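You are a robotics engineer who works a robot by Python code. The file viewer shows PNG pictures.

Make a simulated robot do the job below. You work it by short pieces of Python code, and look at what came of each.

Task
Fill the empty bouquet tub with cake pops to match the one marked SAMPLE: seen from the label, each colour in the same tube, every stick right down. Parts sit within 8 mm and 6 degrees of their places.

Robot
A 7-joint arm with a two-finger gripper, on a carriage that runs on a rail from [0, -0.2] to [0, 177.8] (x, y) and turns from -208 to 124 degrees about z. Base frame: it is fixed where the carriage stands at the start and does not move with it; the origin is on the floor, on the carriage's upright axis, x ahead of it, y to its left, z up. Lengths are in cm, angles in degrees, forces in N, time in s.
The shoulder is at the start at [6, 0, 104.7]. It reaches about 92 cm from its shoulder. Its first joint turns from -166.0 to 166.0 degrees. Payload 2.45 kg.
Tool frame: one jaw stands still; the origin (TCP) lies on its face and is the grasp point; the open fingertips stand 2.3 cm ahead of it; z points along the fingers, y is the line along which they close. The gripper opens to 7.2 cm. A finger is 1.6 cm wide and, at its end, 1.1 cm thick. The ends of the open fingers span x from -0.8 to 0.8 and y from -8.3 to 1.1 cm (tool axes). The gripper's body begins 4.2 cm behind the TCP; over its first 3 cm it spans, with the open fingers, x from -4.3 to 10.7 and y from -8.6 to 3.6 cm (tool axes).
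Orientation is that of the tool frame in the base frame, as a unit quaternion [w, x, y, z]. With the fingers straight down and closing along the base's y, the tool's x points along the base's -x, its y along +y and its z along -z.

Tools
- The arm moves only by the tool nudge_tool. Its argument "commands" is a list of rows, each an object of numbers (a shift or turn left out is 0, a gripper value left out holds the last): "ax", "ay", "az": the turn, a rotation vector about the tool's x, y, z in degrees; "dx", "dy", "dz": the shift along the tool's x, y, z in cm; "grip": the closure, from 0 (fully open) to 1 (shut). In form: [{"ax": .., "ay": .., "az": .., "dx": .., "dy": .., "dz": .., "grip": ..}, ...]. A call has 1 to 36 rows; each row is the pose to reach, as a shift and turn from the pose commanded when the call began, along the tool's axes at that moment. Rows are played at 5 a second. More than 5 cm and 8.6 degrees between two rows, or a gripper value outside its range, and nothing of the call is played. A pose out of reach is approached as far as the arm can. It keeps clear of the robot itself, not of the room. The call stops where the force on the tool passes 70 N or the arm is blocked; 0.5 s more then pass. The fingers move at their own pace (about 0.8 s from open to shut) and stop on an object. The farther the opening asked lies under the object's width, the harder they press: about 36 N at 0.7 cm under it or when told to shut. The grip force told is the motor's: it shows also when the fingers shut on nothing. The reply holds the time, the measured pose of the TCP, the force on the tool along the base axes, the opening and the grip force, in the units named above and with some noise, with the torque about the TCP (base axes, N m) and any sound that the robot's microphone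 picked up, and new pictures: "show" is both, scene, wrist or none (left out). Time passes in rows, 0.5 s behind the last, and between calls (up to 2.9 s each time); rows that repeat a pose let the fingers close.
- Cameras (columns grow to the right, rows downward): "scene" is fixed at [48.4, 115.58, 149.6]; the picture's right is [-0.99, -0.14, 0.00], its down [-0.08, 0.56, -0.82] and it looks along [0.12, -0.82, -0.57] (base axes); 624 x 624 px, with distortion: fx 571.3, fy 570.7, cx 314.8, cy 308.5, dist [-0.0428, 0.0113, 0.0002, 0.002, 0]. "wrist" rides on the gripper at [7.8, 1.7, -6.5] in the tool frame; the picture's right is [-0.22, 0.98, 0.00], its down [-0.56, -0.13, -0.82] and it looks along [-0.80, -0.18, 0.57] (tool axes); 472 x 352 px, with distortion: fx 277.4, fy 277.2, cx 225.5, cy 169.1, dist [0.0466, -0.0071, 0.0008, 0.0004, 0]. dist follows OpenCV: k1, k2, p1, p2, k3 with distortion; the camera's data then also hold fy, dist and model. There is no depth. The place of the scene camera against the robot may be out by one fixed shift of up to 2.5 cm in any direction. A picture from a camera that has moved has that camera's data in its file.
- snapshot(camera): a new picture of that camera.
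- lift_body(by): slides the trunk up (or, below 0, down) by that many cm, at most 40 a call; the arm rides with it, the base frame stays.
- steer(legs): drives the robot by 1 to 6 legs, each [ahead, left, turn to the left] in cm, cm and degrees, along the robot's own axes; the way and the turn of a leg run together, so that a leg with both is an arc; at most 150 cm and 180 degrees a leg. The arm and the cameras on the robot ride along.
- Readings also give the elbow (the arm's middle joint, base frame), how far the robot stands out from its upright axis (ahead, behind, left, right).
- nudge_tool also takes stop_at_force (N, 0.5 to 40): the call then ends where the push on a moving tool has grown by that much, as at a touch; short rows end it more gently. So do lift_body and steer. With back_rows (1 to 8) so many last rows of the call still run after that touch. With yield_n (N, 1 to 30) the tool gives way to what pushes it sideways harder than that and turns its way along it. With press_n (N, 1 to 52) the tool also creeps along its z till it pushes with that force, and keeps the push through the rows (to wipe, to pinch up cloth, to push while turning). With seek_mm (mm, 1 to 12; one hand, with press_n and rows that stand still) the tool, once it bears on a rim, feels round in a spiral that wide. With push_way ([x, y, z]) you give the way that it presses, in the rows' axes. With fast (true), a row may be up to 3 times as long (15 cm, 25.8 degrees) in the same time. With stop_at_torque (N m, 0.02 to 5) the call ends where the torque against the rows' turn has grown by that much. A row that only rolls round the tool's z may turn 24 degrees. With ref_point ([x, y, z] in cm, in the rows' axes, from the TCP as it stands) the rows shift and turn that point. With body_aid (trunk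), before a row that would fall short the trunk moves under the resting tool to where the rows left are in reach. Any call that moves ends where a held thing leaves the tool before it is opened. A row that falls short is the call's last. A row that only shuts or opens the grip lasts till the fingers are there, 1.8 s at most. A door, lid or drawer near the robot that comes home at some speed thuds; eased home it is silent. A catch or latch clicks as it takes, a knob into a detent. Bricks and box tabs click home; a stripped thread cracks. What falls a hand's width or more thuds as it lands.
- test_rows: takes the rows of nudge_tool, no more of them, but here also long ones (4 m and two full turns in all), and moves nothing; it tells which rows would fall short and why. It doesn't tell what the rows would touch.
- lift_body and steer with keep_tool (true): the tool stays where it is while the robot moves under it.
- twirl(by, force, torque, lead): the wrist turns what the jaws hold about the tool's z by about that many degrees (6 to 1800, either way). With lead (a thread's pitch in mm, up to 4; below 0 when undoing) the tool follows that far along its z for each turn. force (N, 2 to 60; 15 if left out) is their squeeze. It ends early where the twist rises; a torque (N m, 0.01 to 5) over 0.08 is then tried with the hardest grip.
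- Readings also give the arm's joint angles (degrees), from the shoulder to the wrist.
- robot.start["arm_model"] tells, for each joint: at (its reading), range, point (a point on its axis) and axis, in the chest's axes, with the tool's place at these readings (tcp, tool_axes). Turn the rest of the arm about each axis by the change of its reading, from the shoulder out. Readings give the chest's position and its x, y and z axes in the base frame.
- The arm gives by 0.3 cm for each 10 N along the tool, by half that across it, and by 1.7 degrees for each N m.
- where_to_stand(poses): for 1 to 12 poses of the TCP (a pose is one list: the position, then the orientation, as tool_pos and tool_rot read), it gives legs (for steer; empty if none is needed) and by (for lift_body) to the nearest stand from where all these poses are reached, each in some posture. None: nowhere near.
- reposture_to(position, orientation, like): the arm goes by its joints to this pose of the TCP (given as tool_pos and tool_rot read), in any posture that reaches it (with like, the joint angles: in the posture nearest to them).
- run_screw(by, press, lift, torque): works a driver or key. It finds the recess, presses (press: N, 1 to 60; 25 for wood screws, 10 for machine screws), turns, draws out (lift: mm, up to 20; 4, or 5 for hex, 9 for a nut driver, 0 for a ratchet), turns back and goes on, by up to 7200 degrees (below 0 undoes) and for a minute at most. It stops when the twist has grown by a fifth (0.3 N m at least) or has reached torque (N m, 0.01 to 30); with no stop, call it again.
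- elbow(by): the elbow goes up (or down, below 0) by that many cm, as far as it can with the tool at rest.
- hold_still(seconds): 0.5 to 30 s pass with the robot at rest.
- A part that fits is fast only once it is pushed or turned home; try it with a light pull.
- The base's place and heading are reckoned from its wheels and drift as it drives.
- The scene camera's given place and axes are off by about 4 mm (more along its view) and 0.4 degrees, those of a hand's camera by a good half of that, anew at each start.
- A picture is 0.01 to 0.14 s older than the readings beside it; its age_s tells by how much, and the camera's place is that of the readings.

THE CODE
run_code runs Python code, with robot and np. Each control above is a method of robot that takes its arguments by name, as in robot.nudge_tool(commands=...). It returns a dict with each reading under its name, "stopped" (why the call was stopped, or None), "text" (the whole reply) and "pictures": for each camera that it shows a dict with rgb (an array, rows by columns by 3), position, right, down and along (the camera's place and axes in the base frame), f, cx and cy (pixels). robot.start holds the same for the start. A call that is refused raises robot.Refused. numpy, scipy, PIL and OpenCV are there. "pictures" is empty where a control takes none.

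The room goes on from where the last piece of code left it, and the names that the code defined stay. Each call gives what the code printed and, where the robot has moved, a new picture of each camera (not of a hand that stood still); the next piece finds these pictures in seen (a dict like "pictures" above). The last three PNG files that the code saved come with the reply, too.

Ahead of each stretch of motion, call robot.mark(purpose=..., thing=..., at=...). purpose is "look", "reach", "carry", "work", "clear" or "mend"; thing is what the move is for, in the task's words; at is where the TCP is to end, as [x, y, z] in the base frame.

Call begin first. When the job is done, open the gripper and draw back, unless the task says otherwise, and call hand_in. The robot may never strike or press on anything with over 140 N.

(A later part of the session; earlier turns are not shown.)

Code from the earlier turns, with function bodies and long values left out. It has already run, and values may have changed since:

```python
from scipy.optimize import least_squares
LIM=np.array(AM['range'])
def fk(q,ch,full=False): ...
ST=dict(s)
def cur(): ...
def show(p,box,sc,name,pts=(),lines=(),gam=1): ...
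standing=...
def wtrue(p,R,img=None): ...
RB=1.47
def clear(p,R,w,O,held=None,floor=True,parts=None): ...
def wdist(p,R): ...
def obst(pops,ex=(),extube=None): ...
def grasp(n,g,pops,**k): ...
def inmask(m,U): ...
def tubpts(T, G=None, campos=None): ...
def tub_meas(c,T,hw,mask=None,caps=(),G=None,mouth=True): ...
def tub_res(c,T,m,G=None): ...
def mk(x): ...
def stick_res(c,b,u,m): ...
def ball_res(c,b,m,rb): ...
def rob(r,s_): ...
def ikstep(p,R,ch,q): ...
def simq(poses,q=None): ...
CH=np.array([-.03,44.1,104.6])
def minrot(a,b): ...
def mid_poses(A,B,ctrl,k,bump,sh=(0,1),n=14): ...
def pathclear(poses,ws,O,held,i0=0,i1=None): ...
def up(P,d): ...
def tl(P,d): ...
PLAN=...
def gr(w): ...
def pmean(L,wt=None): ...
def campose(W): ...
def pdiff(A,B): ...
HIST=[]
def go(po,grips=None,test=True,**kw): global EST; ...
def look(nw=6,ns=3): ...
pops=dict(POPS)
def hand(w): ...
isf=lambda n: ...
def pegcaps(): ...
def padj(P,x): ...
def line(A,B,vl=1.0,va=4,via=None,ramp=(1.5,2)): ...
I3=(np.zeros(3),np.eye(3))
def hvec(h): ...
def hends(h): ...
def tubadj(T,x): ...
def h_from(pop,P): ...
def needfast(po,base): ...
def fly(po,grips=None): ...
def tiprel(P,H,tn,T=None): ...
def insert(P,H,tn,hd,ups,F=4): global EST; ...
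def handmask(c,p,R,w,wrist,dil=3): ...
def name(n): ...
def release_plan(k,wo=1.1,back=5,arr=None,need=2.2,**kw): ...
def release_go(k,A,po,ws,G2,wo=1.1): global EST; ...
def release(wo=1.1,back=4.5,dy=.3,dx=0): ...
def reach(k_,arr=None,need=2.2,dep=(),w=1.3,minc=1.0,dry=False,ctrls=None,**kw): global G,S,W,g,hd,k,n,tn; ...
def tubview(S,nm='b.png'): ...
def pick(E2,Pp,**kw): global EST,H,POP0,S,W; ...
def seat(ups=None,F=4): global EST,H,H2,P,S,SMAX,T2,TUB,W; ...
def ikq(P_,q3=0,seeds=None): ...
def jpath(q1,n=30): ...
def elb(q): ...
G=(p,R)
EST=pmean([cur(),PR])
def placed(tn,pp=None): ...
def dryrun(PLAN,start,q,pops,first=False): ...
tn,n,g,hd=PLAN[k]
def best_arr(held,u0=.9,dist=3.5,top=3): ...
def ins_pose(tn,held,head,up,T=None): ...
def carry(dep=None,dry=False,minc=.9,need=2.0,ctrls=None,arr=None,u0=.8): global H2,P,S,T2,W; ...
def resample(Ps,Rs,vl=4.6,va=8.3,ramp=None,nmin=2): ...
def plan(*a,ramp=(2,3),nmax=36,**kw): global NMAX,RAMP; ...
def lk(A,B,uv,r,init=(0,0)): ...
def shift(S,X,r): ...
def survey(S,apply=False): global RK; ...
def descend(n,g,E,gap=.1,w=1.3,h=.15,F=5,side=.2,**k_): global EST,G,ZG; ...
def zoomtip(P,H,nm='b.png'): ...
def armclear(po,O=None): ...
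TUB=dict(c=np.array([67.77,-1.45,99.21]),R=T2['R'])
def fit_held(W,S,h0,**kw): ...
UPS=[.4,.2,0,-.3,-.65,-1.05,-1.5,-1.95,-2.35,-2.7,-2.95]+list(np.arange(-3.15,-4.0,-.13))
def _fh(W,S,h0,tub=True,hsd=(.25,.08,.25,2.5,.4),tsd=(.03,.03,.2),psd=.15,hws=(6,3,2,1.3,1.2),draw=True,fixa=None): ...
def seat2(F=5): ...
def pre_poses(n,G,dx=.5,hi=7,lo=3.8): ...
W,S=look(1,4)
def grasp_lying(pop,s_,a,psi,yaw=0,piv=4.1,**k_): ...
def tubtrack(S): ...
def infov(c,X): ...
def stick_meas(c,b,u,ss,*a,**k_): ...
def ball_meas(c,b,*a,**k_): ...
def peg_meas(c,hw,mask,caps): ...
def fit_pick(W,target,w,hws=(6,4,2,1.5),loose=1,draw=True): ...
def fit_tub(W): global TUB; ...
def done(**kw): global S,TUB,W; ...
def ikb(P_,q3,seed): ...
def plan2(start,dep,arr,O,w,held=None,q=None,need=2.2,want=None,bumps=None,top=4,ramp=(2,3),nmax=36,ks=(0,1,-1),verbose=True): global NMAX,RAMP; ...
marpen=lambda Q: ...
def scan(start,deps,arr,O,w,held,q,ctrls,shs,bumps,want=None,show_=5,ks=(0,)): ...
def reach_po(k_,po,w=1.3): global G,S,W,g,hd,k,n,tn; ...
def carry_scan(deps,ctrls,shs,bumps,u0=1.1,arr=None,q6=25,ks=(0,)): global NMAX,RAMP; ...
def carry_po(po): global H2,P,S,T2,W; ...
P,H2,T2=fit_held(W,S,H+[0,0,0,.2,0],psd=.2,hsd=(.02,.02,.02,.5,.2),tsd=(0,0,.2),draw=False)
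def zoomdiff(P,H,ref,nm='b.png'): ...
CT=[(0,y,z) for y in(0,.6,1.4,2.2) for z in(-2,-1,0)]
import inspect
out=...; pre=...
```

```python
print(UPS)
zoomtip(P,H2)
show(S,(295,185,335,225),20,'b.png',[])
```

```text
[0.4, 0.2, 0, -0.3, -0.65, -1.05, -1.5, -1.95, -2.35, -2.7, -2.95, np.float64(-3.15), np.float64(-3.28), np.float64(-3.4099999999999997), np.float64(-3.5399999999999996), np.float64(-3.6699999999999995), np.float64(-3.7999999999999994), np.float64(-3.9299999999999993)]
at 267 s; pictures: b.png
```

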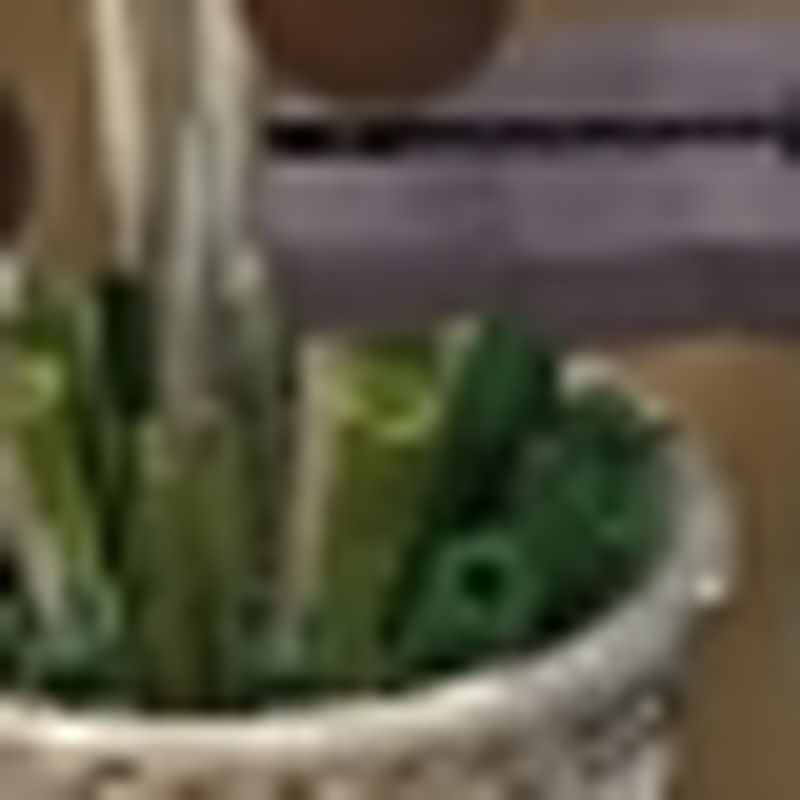

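```python
H2[3]=15.9
print(tiprel(P,H2,tn,T2))
seat(ups=[-.5]+UPS[4:],F=6)
```

```text
up -0.43 side(tool) [-0.02 -0.13 -0.09] angle 0.5
up -0.43 side(tool) [-0.02 -0.13 -0.09] angle 0.5
clear (1.59, 'f0-@i95')
t 270.8 p [63.88, 5.57, 101.88] F [-1.6, -0.9, 3.4] w 0.39 33.3 q [44.9, 49.4, 2.3, 96.2, 112.6, 68.3, -22.3] ch [0.03, 44.16, 104.65] stop stopped in row 14: the force on the tool changed by as much as was asked; the commanded pose now lies on the row's line, as far along as the tool got
["joints allow a turn about the tool's z of: [270.0, -160.0]", "stopped in row 14: the force on the tool changed by as much as was asked; the commanded pose now lies on the row's line, as far along as the tool got"]
  read-cmd [ 0.01  0.55  0.72  0.34 -0.42 -0.01] cam-cmd [-0.06  0.48  0.58  0.13 -0.17 -0.1 ]
up -3.11 side(tool) [ 0.04 -0.18  0.14] angle 0.3
dpose [-0.05 -0.24 -0.15 -0.12  0.3   0.42] held [ 3.3  -0.19  0.63 16.48  0.  ] dtub [ 0.    0.   -0.57] {'wb': (71, 0.16), 'ws': (0, None), 'wt': (327, 0.15), 'sb': (22, 0.28), 'ss': (7, 0.07)}
up -3.39 side(tool) [ 0.05 -0.04  0.17] angle 1.0
at 271 s; pictures: scene, wrist, a.png
```

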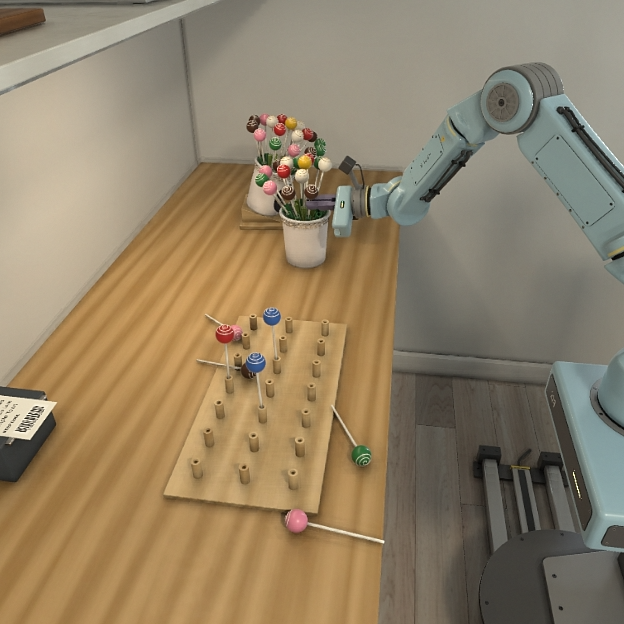

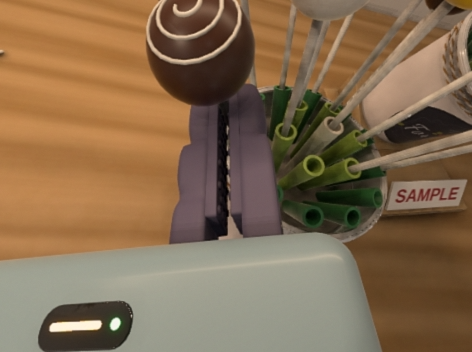

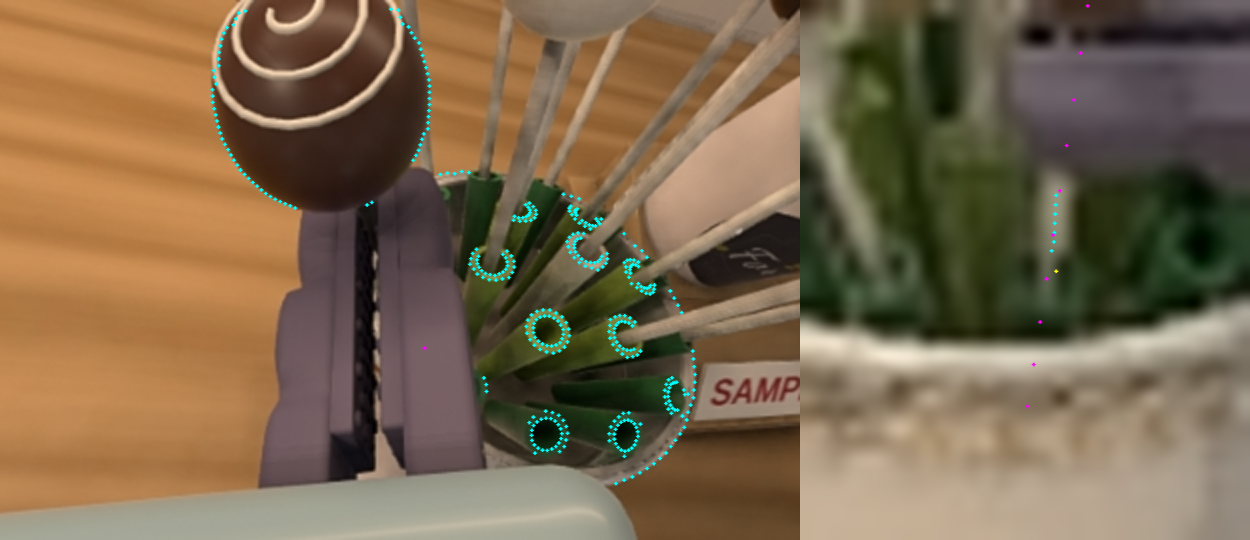

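```python
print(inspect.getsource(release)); done(dx=0.5); print(TUB, ST['wrist_force'], ST.get('joints'))
```

```text
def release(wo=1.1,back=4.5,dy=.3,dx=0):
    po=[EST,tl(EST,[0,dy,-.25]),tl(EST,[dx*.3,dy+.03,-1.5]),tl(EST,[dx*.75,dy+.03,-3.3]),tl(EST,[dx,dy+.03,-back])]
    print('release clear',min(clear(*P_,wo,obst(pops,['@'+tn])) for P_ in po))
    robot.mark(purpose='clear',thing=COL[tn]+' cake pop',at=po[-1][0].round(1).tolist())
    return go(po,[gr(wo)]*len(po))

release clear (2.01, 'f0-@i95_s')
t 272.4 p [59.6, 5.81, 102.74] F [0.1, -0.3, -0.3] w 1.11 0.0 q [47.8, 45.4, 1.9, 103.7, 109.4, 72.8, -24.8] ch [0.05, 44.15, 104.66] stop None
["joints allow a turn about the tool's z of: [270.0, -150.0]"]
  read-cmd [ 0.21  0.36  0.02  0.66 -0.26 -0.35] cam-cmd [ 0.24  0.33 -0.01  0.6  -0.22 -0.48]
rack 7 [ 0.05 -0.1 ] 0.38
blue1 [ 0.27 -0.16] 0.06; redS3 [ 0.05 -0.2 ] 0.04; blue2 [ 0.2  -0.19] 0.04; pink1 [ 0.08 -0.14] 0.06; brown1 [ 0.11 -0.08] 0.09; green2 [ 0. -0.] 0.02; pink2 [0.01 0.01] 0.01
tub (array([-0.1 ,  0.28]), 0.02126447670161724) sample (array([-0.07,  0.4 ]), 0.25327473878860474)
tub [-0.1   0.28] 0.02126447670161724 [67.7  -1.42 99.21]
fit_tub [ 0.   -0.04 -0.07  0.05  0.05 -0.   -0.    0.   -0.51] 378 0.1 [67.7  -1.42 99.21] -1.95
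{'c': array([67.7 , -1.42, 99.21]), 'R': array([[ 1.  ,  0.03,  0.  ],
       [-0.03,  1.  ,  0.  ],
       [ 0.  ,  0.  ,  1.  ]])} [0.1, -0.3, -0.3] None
at 272 s; pictures: scene, wrist
```

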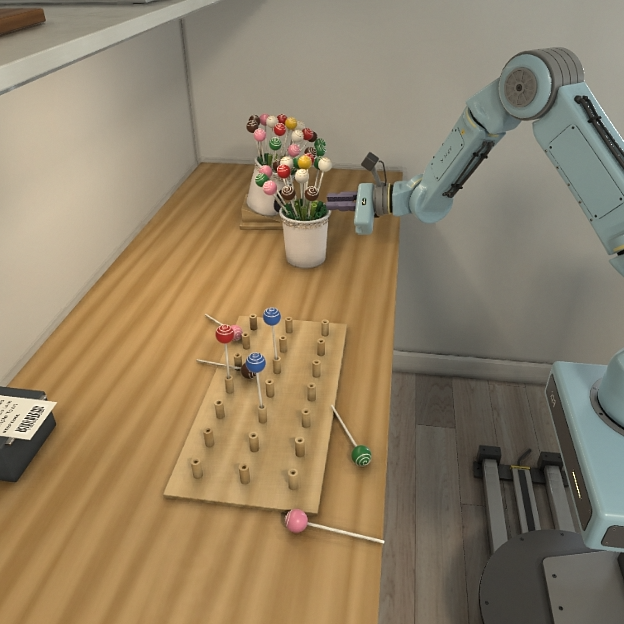

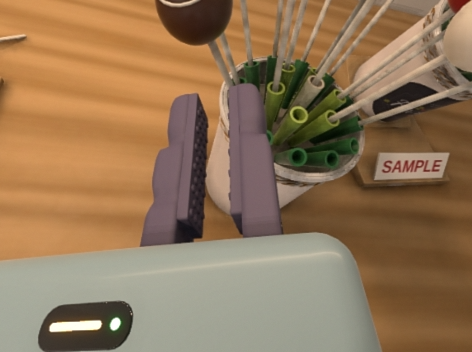

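```python
print(PLAN[14:])
for hh in (-80,-85,-90,-95):
    p_,R_,zg_=grasp('redS3',(4.2,30,hh),pops); print(hh,p_,[clear(*tl((p_,R_),[0,0,-z]),1.3,obst(pops,['redS3'])) for z in(0,3,6,8)],wdist(p_,R_))
```

```text
[('i155', 'redS3', (4.2, 30, -90), 0), ('o230', 'brown1', (5.7, 12, 0), -3), ('o200', 'pink2', (3.4, 20, 0), -3), ('o140', 'pink1', (3.3, 20, 0), 0), ('o170', 'green2', (3.4, 20, 0), 0)]
-80 [72.41 47.34 92.83] [(0.38, 'ft-blue2'), (1.49, 'body-blue2'), (1.94, 'f2-blue2'), (2.09, 'f1-blue2')] 66.26482991556624
-85 [72.5  47.38 92.83] [(1.12, 'ft-blue2'), (2.14, 'body-blue2'), (2.54, 'f2-blue2'), (2.69, 'f1-blue2')] 67.71533112164498
-90 [72.59 47.41 92.83] [(1.85, 'ft-blue2'), (2.78, 'body-blue2'), (3.11, 'f2-blue2'), (3.26, 'f1-blue2')] 69.14556235959046
-95 [72.68 47.44 92.84] [(2.56, 'ft-blue2'), (3.42, 'body-blue2'), (3.68, 'f2-blue2'), (3.82, 'f1-blue2')] 70.54615552240011
at 272 s; pictures: none, as the robot has not moved
```

```python
p_,R_,zg_=grasp('redS3',(4.2,30,-90),pops);G2=(p_,R_)
arr=[up(tl(G2,[0,0,-8]),[0,0,6]),tl(G2,[0,-.1,-6]),tl(G2,[0,0,-3.2])]
out=scan(EST,[[up(EST,[-1,3,3])]],arr,obst(pops),1.3,None,None,CT,[(0,1),(.15,1),(0,.85)],[(0,0,4),(-3,0,7)],want=lambda Q:max(0,18-Q[-1,5])*.3,ks=(0,),show_=8)
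```

```text
106.5 [1, (0, 0.6, -2), (0, 1), (0, 0, 4), -2, 21, array([ -17.,   69.,    3.,   48.,  159., -110.,  158.])] 22 (1.7, 'f0-@o110', 0)
113.6 [1, (0, 0.6, -2), (0, 0.85), (0, 0, 4), -1, 27, array([ -16.,   69.,    5.,   48.,  158., -110.,  159.])] 24 (1.7, 'f0-@o110', 0)
129.3 [1, (0, 0.6, -2), (0.15, 1), (-3, 0, 7), -11, 14, array([ -22.,   69.,  -11.,   48.,  168., -103.,  152.])] 24 (1.7, 'f0-@o110', 0)
172.3 [1, (0, 1.4, 0), (0, 0.85), (-3, 0, 7), -25, 14, array([-29.,  72., -32.,  48., 183., -97., 141.])] 24 (1.71, 'f0-@o110', 0)
173.5 [1, (0, 0.6, -2), (0.15, 1), (0, 0, 4), -25, 13, array([-29.,  72., -32.,  48., 184., -96., 141.])] 24 (1.7, 'f0-@o110', 0)
181.8 [1, (0, 0, -2), (0, 0.85), (-3, 0, 7), -28, 13, array([-30.,  73., -36.,  48., 187., -96., 139.])] 23 (1.7, 'f0-@o110', 0)
182.5 [1, (0, 0.6, -1), (0, 0.85), (-3, 0, 7), -29, 12, array([-30.,  73., -36.,  48., 187., -95., 139.])] 23 (1.7, 'f0-@o110', 0)
198.7 [1, (0, 0, -2), (0, 1), (-3, 0, 7), -34, 14, array([-32.,  75., -44.,  48., 194., -94., 135.])] 21 (1.7, 'f0-@o110', 0)
at 272 s; pictures: none, as the robot has not moved
```

```python
print(R_, standing, LIM); print(robot.start['arm_model'])
Q,e=simq(out[0][8]); print(Q.round(),e)
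print([k_ for k_ in ST.keys()])
```

```text
[[-0.01 -1.    0.  ]
 [-0.53 -0.   -0.85]
 [ 0.85 -0.01 -0.53]] {'pinkS': (2, 1), 'greenS2': (1, 1), 'greenS1': (0, 1), 'blue1': (1, 2), 'redS3': (2, 3), 'redS2': (1, 3), 'whiteS': (2, 4), 'blue2': (1, 4), 'redS1': (1, 5)} [[-164.  164.]
 [ -84.  118.]
 [-147.  147.]
 [   2.  147.]
 [-164.  164.]
 [-164.  164.]
 [-172.  172.]]
{'at': [22.01, -8.7, 1.42, 111.27, -27.34, 92.48, -48.2], 'range': [[-164.0, 164.0], [-84.0, 118.0], [-147.0, 147.0], [2.0, 147.0], [-164.0, 164.0], [-164.0, 164.0], [-172.0, 172.0]], 'point': [[6.0, 0.0, -16.84], [6.0, 0.0, 0.0], [4.29, 0.69, 12.04], [3.85, 0.97, 40.7], [14.11, -2.88, 42.18], [34.24, -10.46, 37.38], [34.24, -10.46, 30.38]], 'axis': [[0.0, 0.0, -1.0], [0.3747, 0.9271, 0.0], [-0.1403, 0.0567, 0.9885], [0.3518, 0.9361, -0.0038], [0.9133, -0.3442, -0.2177], [0.6459, 0.5769, -0.5], [0.0002, 0.0002, -1.0]], 'slides': [False, False, False, False, False, False, False], 'tcp': [34.24, -10.46, 19.22], 'tool_axes': [[-1.0, 0.0004, -0.0002], [0.0004, 1.0, 0.0002], [0.0002, 0.0002, -1.0]]}
[[  48.   45.    2.  104.  109.   73.  -25.]
 [  47.   43.    2.  106.  110.   72.  -25.]
 [  45.   38.    2.  110.  113.   67.  -21.]
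 [  42.   34.    1.  111.  115.   56.  -10.]
 [  39.   31.    1.  111.  117.   44.    2.]
 [  36.   29.    3.  110.  117.   32.   15.]
 [  35.   27.    7.  109.  114.   19.   31.]
 [  43.   28.   24.  107.  108.    0.   51.]
 [  52.   32.   43.  104.  113.  -20.   60.]
 [  46.   32.   43.  102.  122.  -30.   65.]
 [  39.   32.   40.   98.  129.  -39.   74.]
 [  31.   33.   37.   95.  133.  -48.   84.]
 [  23.   35.   33.   91.  137.  -57.   95.]
 [  15.   37.   29.   86.  141.  -65.  106.]
 [   8.   40.   25.   81.  144.  -74.  117.]
 [   1.   44.   20.   75.  148.  -83.  127.]
 [  -6.   48.   16.   68.  152.  -92.  136.]
 [ -12.   54.   11.   59.  156. -102.  144.]
 [ -17.   60.    7.   49.  162. -113.  152.]
 [ -20.   67.    3.   40.  166. -121.  158.]
 [ -19.   69.    3.   43.  163. -116.  159.]
 [ -17.   69.    3.   47.  160. -111.  159.]
 [ -17.   69.    3.   48.  159. -110.  158.]] 0.008461023455751615
['stopped', 'text', 'clock', 'tool_pos', 'tool_rot', 'wrist_force', 'ft_torque', 'gripper_width', 'finger_force', 'joint angles', 'elbow', "joints allow a turn about the tool's z of", 'trunk travel left (down, up)', 'robot x, y, heading', 'stands out', 'chest position', 'chest axes']
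at 272 s; pictures: none, as the robot has not moved
```

```python
CT2=[(x,y,z) for x in(0,-1,-2) for y in(1.4,2.2,3) for z in(-2,-3)]
out=scan(EST,[[up(EST,[-1,3,3])]],arr,obst(pops),1.3,None,None,CT2,[(0,1),(0,.8)],[(0,0,4),(-3,0,7)],want=lambda Q:max(0,18-Q[:,5].min())*.3,ks=(0,),show_=8)
```

```text
283.1 [1, (0, 1.4, -2), (0, 0.8), (0, 0, 4), -69, 24, array([-39.,  87., -80.,  48.,  -6.,  96., 241.])] 26 (1.71, 'f0-@o110', 0)
284.9 [1, (0, 1.4, -2), (0, 1), (0, 0, 4), -70, 26, array([-39.,  86., -79.,  48.,  -8.,  95., 242.])] 24 (1.7, 'f0-@o110', 0)
285.9 [1, (0, 1.4, -3), (0, 0.8), (0, 0, 4), -70, 25, array([-39.,  86., -79.,  48.,  -7.,  96., 242.])] 27 (1.7, 'f0-@o110', 0)
287.2 [1, (0, 2.2, -2), (0, 0.8), (0, 0, 4), -71, 18, array([-38.,  85., -76.,  48., -10.,  95., 243.])] 28 (1.71, 'f0-@o110', 0)
288.1 [1, (0, 1.4, -3), (0, 1), (0, 0, 4), -71, 26, array([-39.,  85., -77.,  48.,  -9.,  95., 243.])] 25 (1.7, 'f0-@o110', 0)
288.7 [1, (0, 2.2, -2), (0, 1), (0, 0, 4), -72, 19, array([-38.,  84., -74.,  48., -12.,  94., 244.])] 26 (1.71, 'f0-@o110', 0)
288.8 [1, (0, 2.2, -3), (0, 0.8), (0, 0, 4), -71, 20, array([-38.,  85., -76.,  48., -10.,  95., 243.])] 28 (1.71, 'f0-@o110', 0)
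290.5 [1, (0, 2.2, -3), (0, 1), (0, 0, 4), -73, 20, array([-38.,  84., -74.,  48., -12.,  94., 245.])] 26 (1.71, 'f0-@o110', 0)
at 272 s; pictures: none, as the robot has not moved
```

```python
out=scan(EST,[[up(EST,[-1,3,3])]],arr,obst(pops),1.3,None,None,[(0,1.4,-2),(0,2.2,-2),(0,3,-2),(0,2.2,-1)],[(0,1)],[(0,0,4),(-3,0,7)],want=lambda Q:max(0,18-Q[:,5].min())*.3,ks=(-1,1),show_=4)
Q,e=simq(out[0][8]); print(Q.round(),e)
```

```text
38.1 [1, (0, 3, -2), (0, 1), (-3, 0, 7), 37, 11, array([-25.,  70., -20.,  48., -68., 100., -94.])] 36 (1.71, 'f0-@o110', 0)
38.3 [1, (0, 2.2, -2), (0, 1), (-3, 0, 7), 37, 12, array([-25.,  70., -21.,  48., -66., 100., -95.])] 36 (1.71, 'f0-@o110', 0)
38.5 [1, (0, 3, -2), (0, 1), (0, 0, 4), 37, 11, array([-26.,  71., -23.,  48., -64.,  99., -95.])] 36 (1.71, 'f0-@o110', 0)
38.7 [1, (0, 1.4, -2), (0, 1), (-3, 0, 7), 37, 12, array([-27.,  71., -25.,  48., -62.,  98., -95.])] 36 (1.71, 'f0-@o110', 0)
[[  48.   45.    2.  104.  109.   73.  -25.]
 [  47.   43.    2.  106.  110.   72.  -25.]
 [  46.   39.    2.  109.  108.   70.  -25.]
 [  45.   37.    1.  108.  102.   65.  -23.]
 [  44.   35.    0.  107.   95.   62.  -21.]
 [  43.   33.   -0.  105.   87.   59.  -19.]
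 [  42.   32.   -0.  104.   79.   58.  -18.]
 [  40.   31.   -0.  102.   72.   57.  -18.]
 [  39.   30.   -0.  101.   64.   57.  -18.]
 [  38.   29.   -0.  100.   58.   57.  -20.]
 [  36.   29.    0.   98.   52.   57.  -22.]
 [  35.   28.    1.   97.   47.   57.  -25.]
 [  33.   28.    2.   96.   43.   57.  -28.]
 [  31.   27.    2.   96.   38.   56.  -31.]
 [  30.   27.    3.   95.   34.   56.  -35.]
 [  28.   27.    4.   94.   31.   55.  -38.]
 [  26.   27.    5.   94.   27.   54.  -41.]
 [  24.   27.    6.   93.   23.   53.  -44.]
 [  22.   27.    6.   92.   18.   52.  -47.]
 [  19.   27.    6.   91.   13.   51.  -49.]
 [  16.   28.    6.   90.    8.   51.  -51.]
 [  12.   29.    5.   89.    2.   51.  -52.]
 [   9.   29.    4.   88.   -4.   51.  -53.]
 [   4.   31.    2.   86.  -11.   53.  -54.]
 [  -0.   32.   -0.   84.  -18.   55.  -54.]
 [  -5.   34.   -2.   81.  -25.   58.  -56.]
 [  -9.   37.   -4.   78.  -32.   63.  -58.]
 [ -13.   40.   -7.   75.  -39.   68.  -61.]
 [ -16.   43.   -9.   70.  -45.   75.  -66.]
 [ -20.   47.  -11.   66.  -51.   82.  -71.]
 [ -22.   51.  -14.   60.  -56.   89.  -79.]
 [ -25.   56.  -17.   54.  -62.   97.  -87.]
 [ -27.   62.  -20.   46.  -67.  106.  -98.]
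 [ -27.   68.  -23.   39.  -70.  112. -107.]
 [ -26.   70.  -21.   43.  -69.  106. -100.]
 [ -25.   70.  -20.   47.  -68.  102.  -96.]
 [ -25.   70.  -20.   48.  -68.  100.  -94.]] 0.009427652513323892
at 272 s; pictures: none, as the robot has not moved
```

```python
qA=out[0][7]
for a_ in (30,20,10):
  Hh=np.array([4.2,-.2,1.2,a_,0.]);held=hends(Hh)
  for hh in (10,0,-10,-50,-60,-70,-80):
    P1=ins_pose('i155',held,hh,-3.3);P0=ins_pose('i155',held,hh,1.1)
    print(a_,hh,clear(*P1,1.1,obst(pops)),clear(*P0,.42,obst(pops),held),P1[1][:,2])
```

```text
30 10 (2.12, 'f0-@i215_s') (0.64, 'held-tubei155') [ 0.94  0.12 -0.32]
30 0 (2.42, 'f0-@i215_s') (0.64, 'held-tubei155') [ 0.95 -0.03 -0.3 ]
30 -10 (2.66, 'f0-@i215_s') (0.64, 'held-tubei155') [ 0.94 -0.19 -0.29]
30 -50 (0.42, 'body-@o110') (0.64, 'held-tubei155') [ 0.64 -0.71 -0.29]
30 -60 (-0.28, 'm3-@o110') (0.64, 'held-tubei155') [ 0.51 -0.8  -0.31]
30 -70 (-1.35, 'm3-@o110') (0.64, 'held-tubei155') [ 0.38 -0.86 -0.33]
30 -80 (-1.92, 'm2-@o110') (0.64, 'held-tubei155') [ 0.23 -0.9  -0.36]
20 10 (1.83, 'f1-@i215_s') (0.64, 'held-tubei155') [ 0.98  0.15 -0.15]
20 0 (2.05, 'f0-@i215_s') (0.64, 'held-tubei155') [ 0.99 -0.01 -0.13]
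20 -10 (2.24, 'f0-@i215_s') (0.64, 'held-tubei155') [ 0.98 -0.18 -0.11]
20 -50 (-0.21, 'body-@o110') (0.64, 'held-tubei155') [ 0.65 -0.75 -0.12]
20 -60 (-0.95, 'body-@o110') (0.64, 'held-tubei155') [ 0.51 -0.85 -0.14]
20 -70 (-1.51, 'body-@o110') (0.64, 'held-tubei155') [ 0.36 -0.92 -0.17]
20 -80 (-1.89, 'body-@o110') (0.31, 'motor-@o110') [ 0.21 -0.96 -0.2 ]
10 10 (1.69, 'f1-@i215_s') (0.64, 'held-tubei155') [0.98 0.18 0.02]
10 0 (1.79, 'f1-@i215_s') (0.64, 'held-tubei155') [1.   0.   0.04]
10 -10 (1.94, 'm0-@i95_s') (0.64, 'held-tubei155') [ 0.98 -0.17  0.06]
10 -50 (-0.72, 'body-@o110') (0.14, 'body-@o110') [ 0.64 -0.77  0.05]
10 -60 (-1.5, 'body-@o110') (-0.46, 'body-@o110') [ 0.5  -0.87  0.03]
10 -70 (-2.09, 'body-@o110') (-0.68, 'body-@o110') [ 0.34 -0.94  0.  ]
10 -80 (-2.27, 'body-@o110') (-1.02, 'motor-@o110') [ 0.18 -0.98 -0.03]
at 272 s; pictures: none, as the robot has not moved
```

```python
def totrot(po,start=None):
    pp=[start or EST]+list(po);a=[np.degrees(np.arccos(np.clip((np.trace(A[1].T@B[1])-1)/2,-1,1))) for A,B in zip(pp,pp[1:])];d=[np.linalg.norm(A[0]-B[0]) for A,B in zip(pp,pp[1:])]
    return round(sum(a)),round(max(a),1),round(sum(d)),round(max(d),1)
out=scan(EST,[[up(EST,[-1,3,3])]],arr,obst(pops),1.3,None,None,[(0,0,-2),(0,.6,-2),(0,1.4,-2),(0,.6,-1),(0,1.4,-1),(0,2.2,-1),(0,2.2,-2)],[(0,1)],[(-3,0,7),(-6,0,7)],want=lambda Q:max(0,25-Q[:,5].min())*.3,ks=(-1,),show_=10)
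for o in out: Q,e=simq(o[8]);print(o[2:5],totrot(o[8]),Q[:,5].min().round(),[armclear(o[8])],pathclear(o[8][3:],[1.3]*len(o[8][3:]),obst(pops),None,0,-4))
```

```text
38.2 [1, (0, 2.2, -2), (0, 1), (-6, 0, 7), 37, 12, array([-25.,  70., -20.,  48., -67., 100., -94.])] 36 (1.71, 'f0-@o110', 0)
38.3 [1, (0, 2.2, -2), (0, 1), (-3, 0, 7), 37, 12, array([-25.,  70., -21.,  48., -66., 100., -95.])] 36 (1.71, 'f0-@o110', 0)
38.6 [1, (0, 1.4, -2), (0, 1), (-6, 0, 7), 35, 13, array([-26.,  71., -24.,  48., -64.,  99., -95.])] 36 (1.71, 'f0-@o110', 0)
38.7 [1, (0, 1.4, -2), (0, 1), (-3, 0, 7), 37, 12, array([-27.,  71., -25.,  48., -62.,  98., -95.])] 36 (1.71, 'f0-@o110', 0)
39.0 [1, (0, 2.2, -1), (0, 1), (-6, 0, 7), 37, 13, array([-28.,  71., -28.,  48., -59.,  98., -96.])] 36 (1.71, 'f0-@o110', 0)
39.1 [1, (0, 2.2, -1), (0, 1), (-3, 0, 7), 37, 12, array([-28.,  71., -29.,  48., -58.,  97., -96.])] 36 (1.71, 'f0-@o110', 0)
40.0 [1, (0, 1.4, -1), (0, 1), (-3, 0, 7), 36, 12, array([-30.,  73., -35.,  48., -52.,  96., -98.])] 36 (1.71, 'f0-@o110', 0)
40.6 [1, (0, 1.4, -1), (0, 1), (-6, 0, 7), 34, 13, array([-29.,  72., -34.,  48., -53.,  96., -98.])] 36 (1.71, 'f0-@o110', 0)
44.3 [1, (0, 0.6, -2), (0, 1), (-6, 0, 7), 33, 18, array([-29.,  72., -32.,  48., -55.,  96., -97.])] 36 (1.71, 'f0-@o110', 0)
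45.0 [1, (0, 0.6, -2), (0, 1), (-3, 0, 7), 35, 19, array([-29.,  72., -32.,  48., -54.,  96., -97.])] 36 (1.71, 'f0-@o110', 0)
[(0, 2.2, -2), (0, 1), (-6, 0, 7)] (282, np.float64(9.0), 65, np.float64(4.5)) 42.0 [(8.5, 'blue2')] (4.69, 'f0-@o110', 0)
[(0, 2.2, -2), (0, 1), (-3, 0, 7)] (282, np.float64(9.0), 64, np.float64(4.5)) 44.0 [(8.5, 'blue2')] (4.15, 'f0-@o110', 0)
[(0, 1.4, -2), (0, 1), (-6, 0, 7)] (283, np.float64(9.0), 65, np.float64(4.6)) 29.0 [(8.5, 'blue2')] (4.71, 'f0-@o110', 0)
[(0, 1.4, -2), (0, 1), (-3, 0, 7)] (283, np.float64(9.0), 64, np.float64(4.6)) 30.0 [(8.5, 'blue2')] (4.16, 'f0-@o110', 0)
[(0, 2.2, -1), (0, 1), (-6, 0, 7)] (283, np.float64(9.0), 65, np.float64(4.6)) 33.0 [(8.6, 'blue2')] (4.9, 'f0-@o110', 0)
[(0, 2.2, -1), (0, 1), (-3, 0, 7)] (283, np.float64(9.0), 64, np.float64(4.6)) 36.0 [(8.6, 'blue2')] (4.36, 'f0-@o110', 0)
[(0, 1.4, -1), (0, 1), (-3, 0, 7)] (285, np.float64(9.1), 64, np.float64(4.6)) 24.0 [(8.7, 'blue2')] (4.35, 'f0-@o110', 0)
[(0, 1.4, -1), (0, 1), (-6, 0, 7)] (285, np.float64(9.1), 65, np.float64(4.6)) 22.0 [(8.6, 'blue2')] (4.91, 'f0-@o110', 0)
[(0, 0.6, -2), (0, 1), (-6, 0, 7)] (288, np.float64(9.2), 65, np.float64(4.5)) 14.0 [(8.6, 'blue2')] (4.72, 'f0-@o110', 0)
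[(0, 0.6, -2), (0, 1), (-3, 0, 7)] (288, np.float64(9.2), 64, np.float64(4.5)) 14.0 [(8.6, 'blue2')] (4.16, 'f0-@o110', 0)
at 272 s; pictures: none, as the robot has not moved
```

```python
reach_po(14,out[1][8]); E2,Pp=fit_pick(W,n,1.3)
```

```text
t 280.1 p [72.65, 50.3, 94.63] F [-0.1, -0.4, 0.2] w 1.28 0.0 q [-25.7, 70.9, -22.4, 47.0, -65.2, 100.3, -95.5] ch [0.05, 44.16, 104.66] stop None
["joints allow a turn about the tool's z of: [320.0, -80.0]"]
  read-cmd [ 0.07  0.18  0.09 -0.18 -0.11 -0.16] cam-cmd [ 0.07  0.28  0.02  0.    0.01 -0.19]
dpose [-0.04  0.08 -0.03  0.04 -0.    0.09] pegs 55 0.27
redS3 [-0.01  0.07 -0.   -0.02 -0.01 -0.  ] n 37 1 med 0.13 1.25
at 280 s; pictures: scene, wrist, a.png
```

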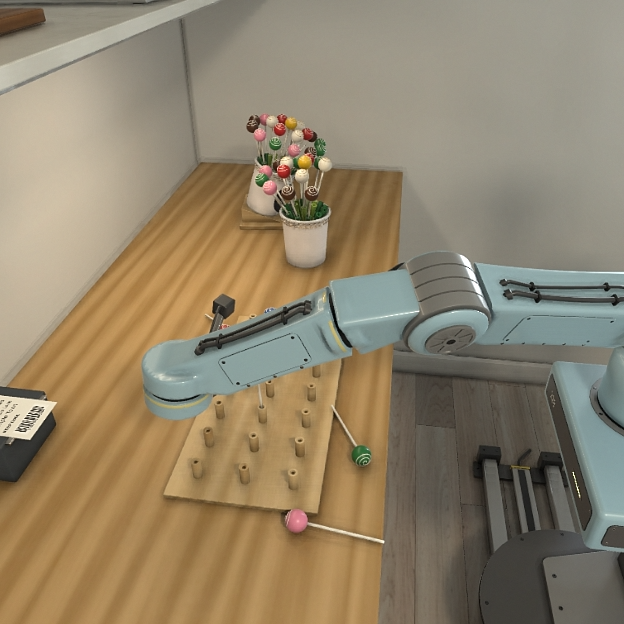

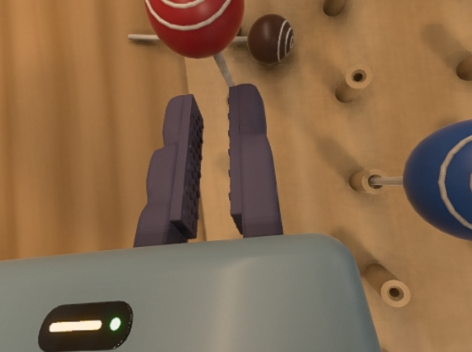

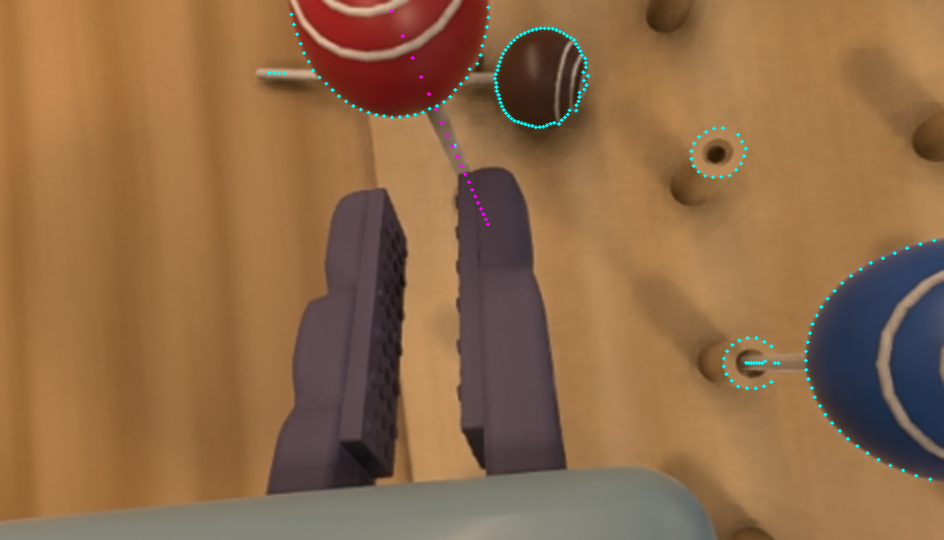

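```python
print(armclear([tl(G,[0,0,-2]),tl(G,[0,0,-1]),G])); print(ST['elbow']); Q,e=simq([tl(G,[0,0,-2]),G]); print(Q.round()); print(fk(Q[-1],CH,True)[2].round(1), pops['blue2'])
```

```text
(5.8, 'blue2')
[42.28, 59.96, 114.34]
[[-26.  71. -22.  47. -65. 100. -96.]
 [-25.  70. -22.  49. -65.  97. -93.]
 [-24.  70. -21.  52. -65.  94. -91.]]
[[  6.   44.1  87.8]
 [  6.   44.1 104.6]
 [ 16.5  48.7 108.7]
 [ 42.6  58.7 114.9]
 [ 53.2  61.1 113.1]
 [ 72.5  62.8 102.5]
 [ 72.5  56.9  98.8]] [array([66.48, 52.42, 96.4 ]), array([65.88, 52.61, 84.68])]
at 280 s; pictures: none, as the robot has not moved
```

```python
pick(E2,Pp,gap=-.06,side=.26); print(n in pops, ST['gripper_width'], ST['wrist_force'])
```

```text
zg 1.20 d [-0.07  0.19 -3.37] others (2.05, 'ft-blue2') own (-0.07, 'f0-redS3_s')
t 282.6 p [72.77, 47.33, 92.89] F [1.2, -0.1, 0.0] w 0.38 33.5 q [-23.5, 70.7, -21.7, 50.5, -64.5, 94.7, -91.6] ch [0.04, 44.16, 104.66] stop None
["joints allow a turn about the tool's z of: [320.0, -80.0]"]
  read-cmd [-0.01 -0.13  0.06  0.28 -0.25 -0.19] cam-cmd [-0.07 -0.15 -0.13  0.31 -0.08 -0.18]
h0 [ 3.64 -0.16 -0.9  30.    0.  ]
dpose [ 0.  0.  0.  0. -0. -0.] held [ 3.39 -0.31 -0.72 30.    0.  ] dtub [0. 0. 0.] {'wb': (71, 0.44), 'ws': (0, None)}
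False 0.38 [1.2, -0.1, 0.0]
at 283 s; pictures: scene, wrist, a.png
```

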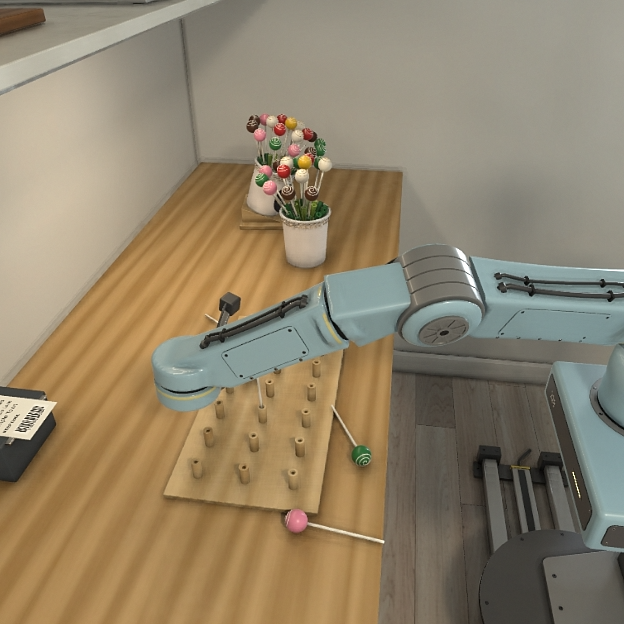

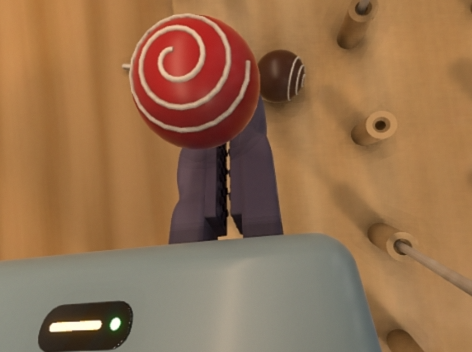

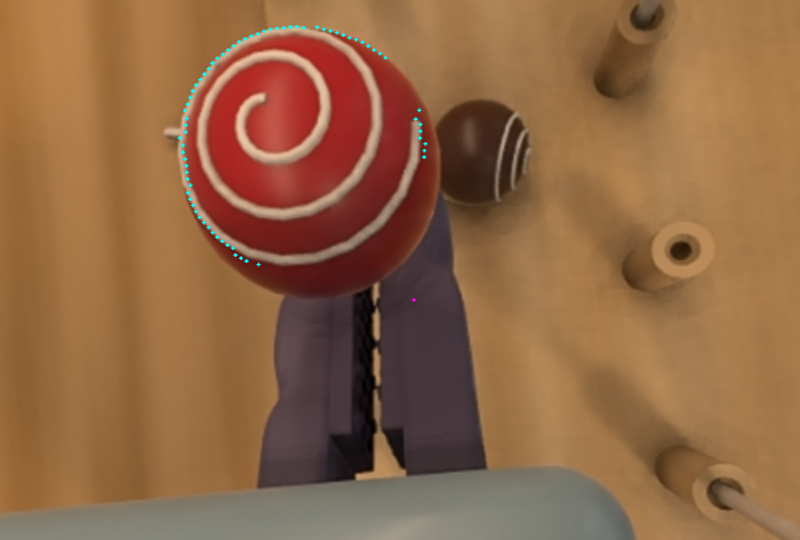

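```python
import cv2
im=W['rgb'].astype(float);m=((im[...,0]>2.2*im[...,1])&(im[...,0]>50)).astype(np.uint8);m[:,262:]=0;m[160:]=0
pts=np.argwhere(m)[:,::-1];hull=cv2.convexHull(pts.astype(np.int32))[:,0].astype(float)
c0=wtrue(*I3,W)
show(W,(110,0,290,170),5,'a.png',[hull])
```

```text
at 283 s; pictures: a.png
```

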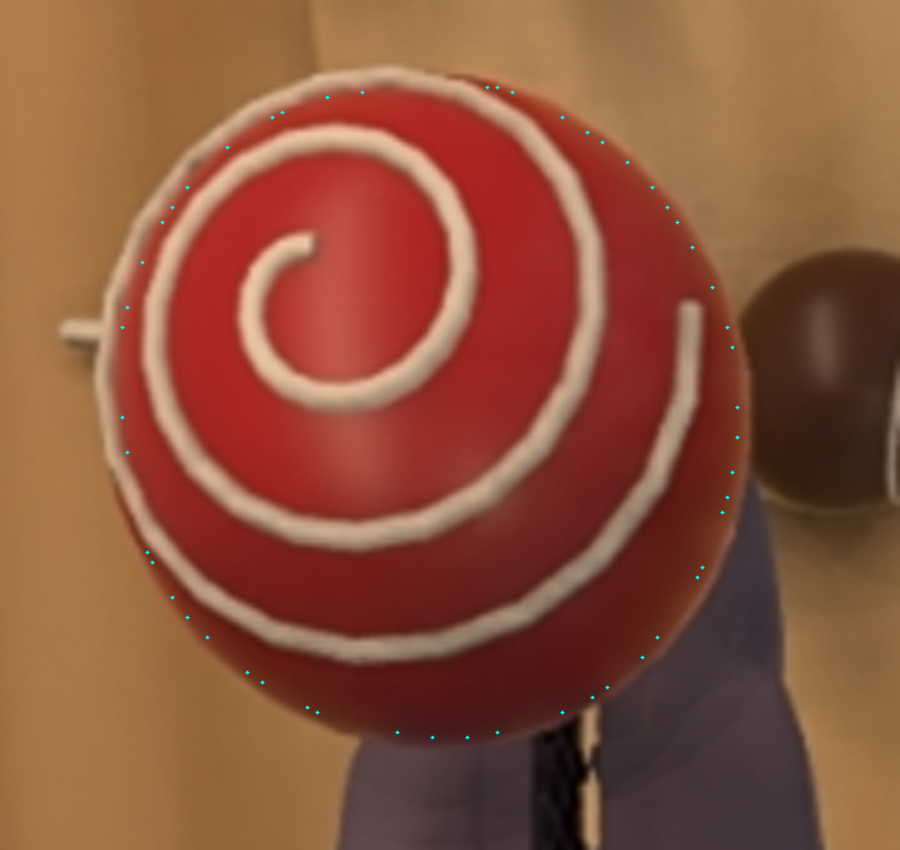

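```python
E_=np.array([(500,78),(600,125),(680,205),(735,310),(752,410),(740,505),(700,600),(640,670),(560,722),(450,745),(350,735),(260,690),(180,615),(130,535),(104,400),(380,76)])/5+[110,0]-.5
K=np.array([[c0['f'],0,c0['cx']],[0,c0.get('fy',c0['f']),c0['cy']],[0,0,1]]);D=cv2.undistortPoints(E_[:,None].astype(float),K,np.array(c0['dist']))[:,0];D=np.c_[D,np.ones(len(D))];D/=np.linalg.norm(D,axis=1)[:,None]
r=least_squares(lambda b:ball_res(c0,b,dict(D=D),RB),[3.6,-.16,-.9]);print(r.x,r.fun.round(1))
H=np.r_[r.x,30,0];print(hends(H))
pre,out=carry_scan([[[0,.5,9]],[[0,.5,11.5]]],[(0,1.4,-2),(0,2.2,-2),(0,3,-2),(0,2.2,-1)],[(0,1)],[(-6,0,5),(-3,0,7)],ks=(0,1))
```

```text
[ 3.56 -0.13 -1.19] [ 0.3  0.3 -0.   0.1  0.1 -0.2 -0.1 -0.2  0.1 -0.2  0.3 -0.1 -0.1  0.4 -0.  -0.7]
(array([ 3.56, -0.13, -1.19]), array([-6.6 , -0.13,  4.67]))
arr [-0.49  0.32  0.81] [(1.8, 'm0-@i95'), (2.47, 'm0-@i95'), (3.28, 'm0-@i95'), (3.68, 'held-@i95')] end (1.14, 'f0-@C')
33.8 [1, (0, 2.2, -1), (0, 1), (-6, 0, 5), 46, 12, array([43., 45., -7., 86., 94., 57., 29.])] 33 (1.49, 'held-@o110', 24)
33.9 [1, (0, 1.4, -2), (0, 1), (-6, 0, 5), 46, 12, array([43., 45., -8., 86., 94., 58., 29.])] 33 (2.9, 'm0-@i95', 30)
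33.9 [1, (0, 1.4, -2), (0, 1), (-3, 0, 7), 46, 12, array([42., 45., -8., 86., 94., 58., 29.])] 33 (2.74, 'held-@o110', 24)
33.9 [1, (0, 2.2, -1), (0, 1), (-3, 0, 7), 46, 12, array([42., 45., -8., 86., 94., 58., 29.])] 33 (1.51, 'held-@o110', 25)
34.1 [1, (0, 1.4, -2), (0, 1), (-6, 0, 5), 44, 14, array([ 41.,  45., -10.,  86.,  95.,  59.,  29.])] 33 (2.9, 'm0-@i95', 30)
34.1 [1, (0, 1.4, -2), (0, 1), (-3, 0, 7), 44, 12, array([ 41.,  45., -10.,  86.,  95.,  59.,  29.])] 33 (2.87, 'm0-@i95', 30)
at 283 s; pictures: none, as the robot has not moved
```

```python
for o in out:
    po=pre+o[8];Q,e=simq(po);print(o[2:5],totrot(po),Q[:,5].min().round(),armclear(po),pathclear(po[3:],[.42]*len(po[3:]),obst(pops),hends(H),0,-4))
print(np.array([p for p,R in pre+out[2][8]]).round(1))
```

```text
[(0, 2.2, -1), (0, 1), (-6, 0, 5)] (298, np.float64(10.4), 66, np.float64(4.5)) 44.0 (5.6, 'blue2') (1.49, 'held-@o110', 24)
[(0, 1.4, -2), (0, 1), (-6, 0, 5)] (297, np.float64(10.3), 66, np.float64(4.5)) 44.0 (5.6, 'blue2') (3.04, 'held-@o110', 23)
[(0, 1.4, -2), (0, 1), (-3, 0, 7)] (297, np.float64(10.3), 66, np.float64(4.5)) 49.0 (5.6, 'blue2') (2.74, 'held-@o110', 24)
[(0, 2.2, -1), (0, 1), (-3, 0, 7)] (298, np.float64(10.4), 66, np.float64(4.5)) 50.0 (5.6, 'blue2') (1.51, 'held-@o110', 25)
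[(0, 1.4, -2), (0, 1), (-6, 0, 5)] (297, np.float64(10.5), 69, np.float64(4.5)) 47.0 (5.6, 'blue2') (3.4, 'held-@o110', 23)
[(0, 1.4, -2), (0, 1), (-3, 0, 7)] (297, np.float64(10.5), 69, np.float64(4.5)) 50.0 (5.6, 'blue2') (3.03, 'held-@o110', 25)
[[ 72.8  47.4  93.4]
 [ 72.8  47.4  94.8]
 [ 72.8  47.4  96.7]
 [ 72.8  47.5  99.3]
 [ 72.7  47.7 103.9]
 [ 72.2  46.7 106.5]
 [ 71.5  45.3 107.4]
 [ 70.8  43.8 108.3]
 [ 70.1  42.3 109.2]
 [ 69.4  40.8 110. ]
 [ 68.8  39.2 110.7]
 [ 68.1  37.7 111.4]
 [ 67.5  36.1 112.1]
 [ 66.9  34.4 112.7]
 [ 66.3  32.8 113.2]
 [ 65.8  31.1 113.7]
 [ 65.2  29.5 114.1]
 [ 64.8  27.8 114.4]
 [ 64.3  26.1 114.6]
 [ 63.8  24.4 114.8]
 [ 63.4  22.7 114.9]
 [ 63.1  21.  114.9]
 [ 62.7  19.3 114.9]
 [ 62.4  17.7 114.7]
 [ 62.2  16.  114.5]
 [ 61.9  14.3 114.3]
 [ 61.7  12.6 113.9]
 [ 61.5  11.  113.5]
 [ 61.4   9.4 113. ]
 [ 61.3   7.8 112.5]
 [ 61.2   6.2 111.9]
 [ 61.1   4.6 111.2]
 [ 61.1   3.1 110.5]
 [ 61.4   1.7 109.4]
 [ 62.4   0.8 107.6]
 [ 62.8   0.6 107. ]]
at 283 s; pictures: none, as the robot has not moved
```

```python
carry_po(pre+out[4][8])
```

```text
t 290.4 p [62.82, 0.35, 107.25] F [-0.2, -0.3, 0.5] w 0.38 33.1 q [40.4, 45.5, -11.8, 85.2, 94.5, 59.7, 30.1] ch [0.04, 44.16, 104.66] stop None
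["joints allow a turn about the tool's z of: [140.0, -200.0]"]
  read-cmd [ 0.01 -0.2   0.24  0.03  0.04 -0.16] cam-cmd [ 0.06 -0.37  0.03 -0.09  0.19  0.  ]
dpose [ 0.1  -0.31 -0.06 -0.14  0.15  0.04] held [ 3.47 -0.16 -1.11 30.   -0.  ] dtub [ 0.   0.  -0.1] {'wb': (79, 0.32), 'ws': (0, None), 'wt': (158, 0.12), 'sb': (40, 0.17), 'ss': (0, None)}
up 0.93 side(tool) [0.05 0.5  0.09] angle 0.2
at 290 s; pictures: scene, wrist, a.png
```

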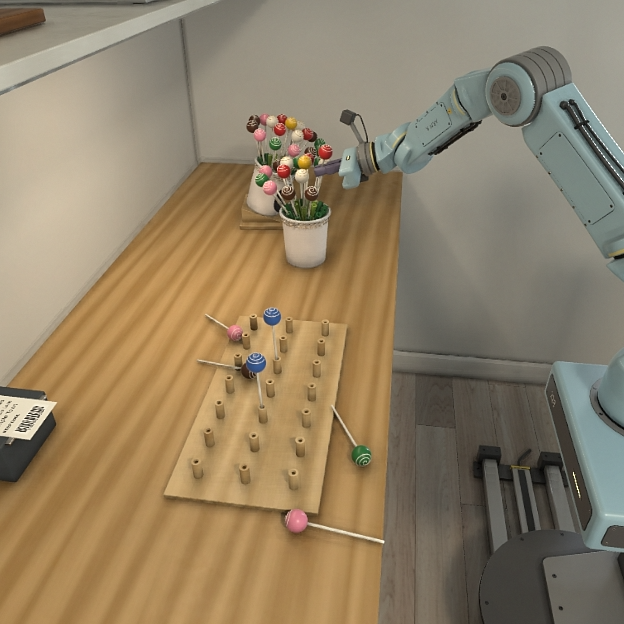

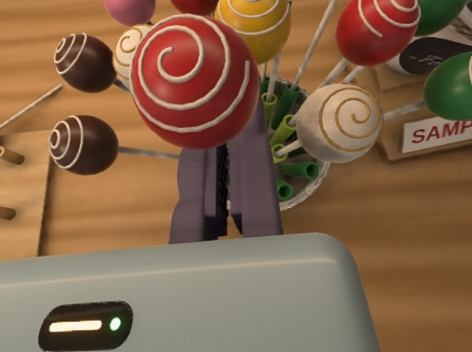

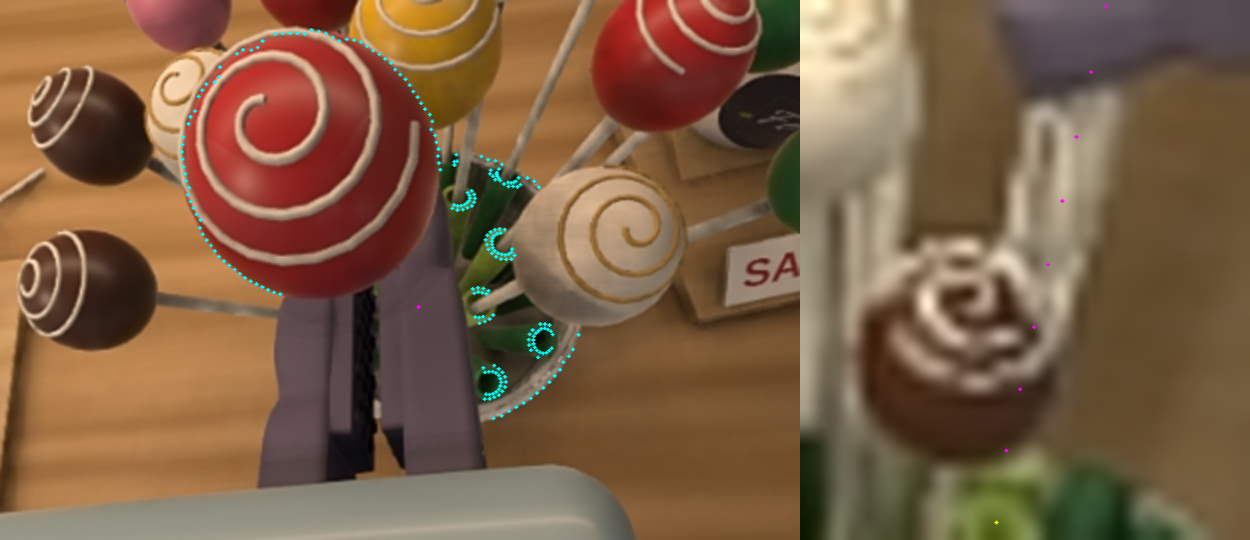

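```python
print(cur()[0], HIST[-1][0][0])
r_=robot.snapshot(camera='wrist'); print({k_:r_[k_] for k_ in r_ if k_ in('tool_pos','clock')})
W,S=look();print(campose(W)[0]);P,H2,T2=fit_held(W,S,H,psd=.2,tsd=(.05,.05,.2));print(tiprel(P,H2,tn,T2));zoomtip(P,H2)
```

```text
[ 62.82   0.35 107.25] [ 62.81   0.55 107.01]
{}
[ 62.86   0.18 107.04]
dpose [ 0.1  -0.31 -0.06 -0.14  0.15  0.03] held [ 3.47 -0.16 -1.11 30.    0.  ] dtub [ 0.   0.  -0.1] {'wb': (79, 0.33), 'ws': (0, None), 'wt': (158, 0.13), 'sb': (40, 0.16), 'ss': (0, None)}
up 0.93 side(tool) [0.05 0.5  0.09] angle 0.3
at 290 s; pictures: a.png, b.png
```

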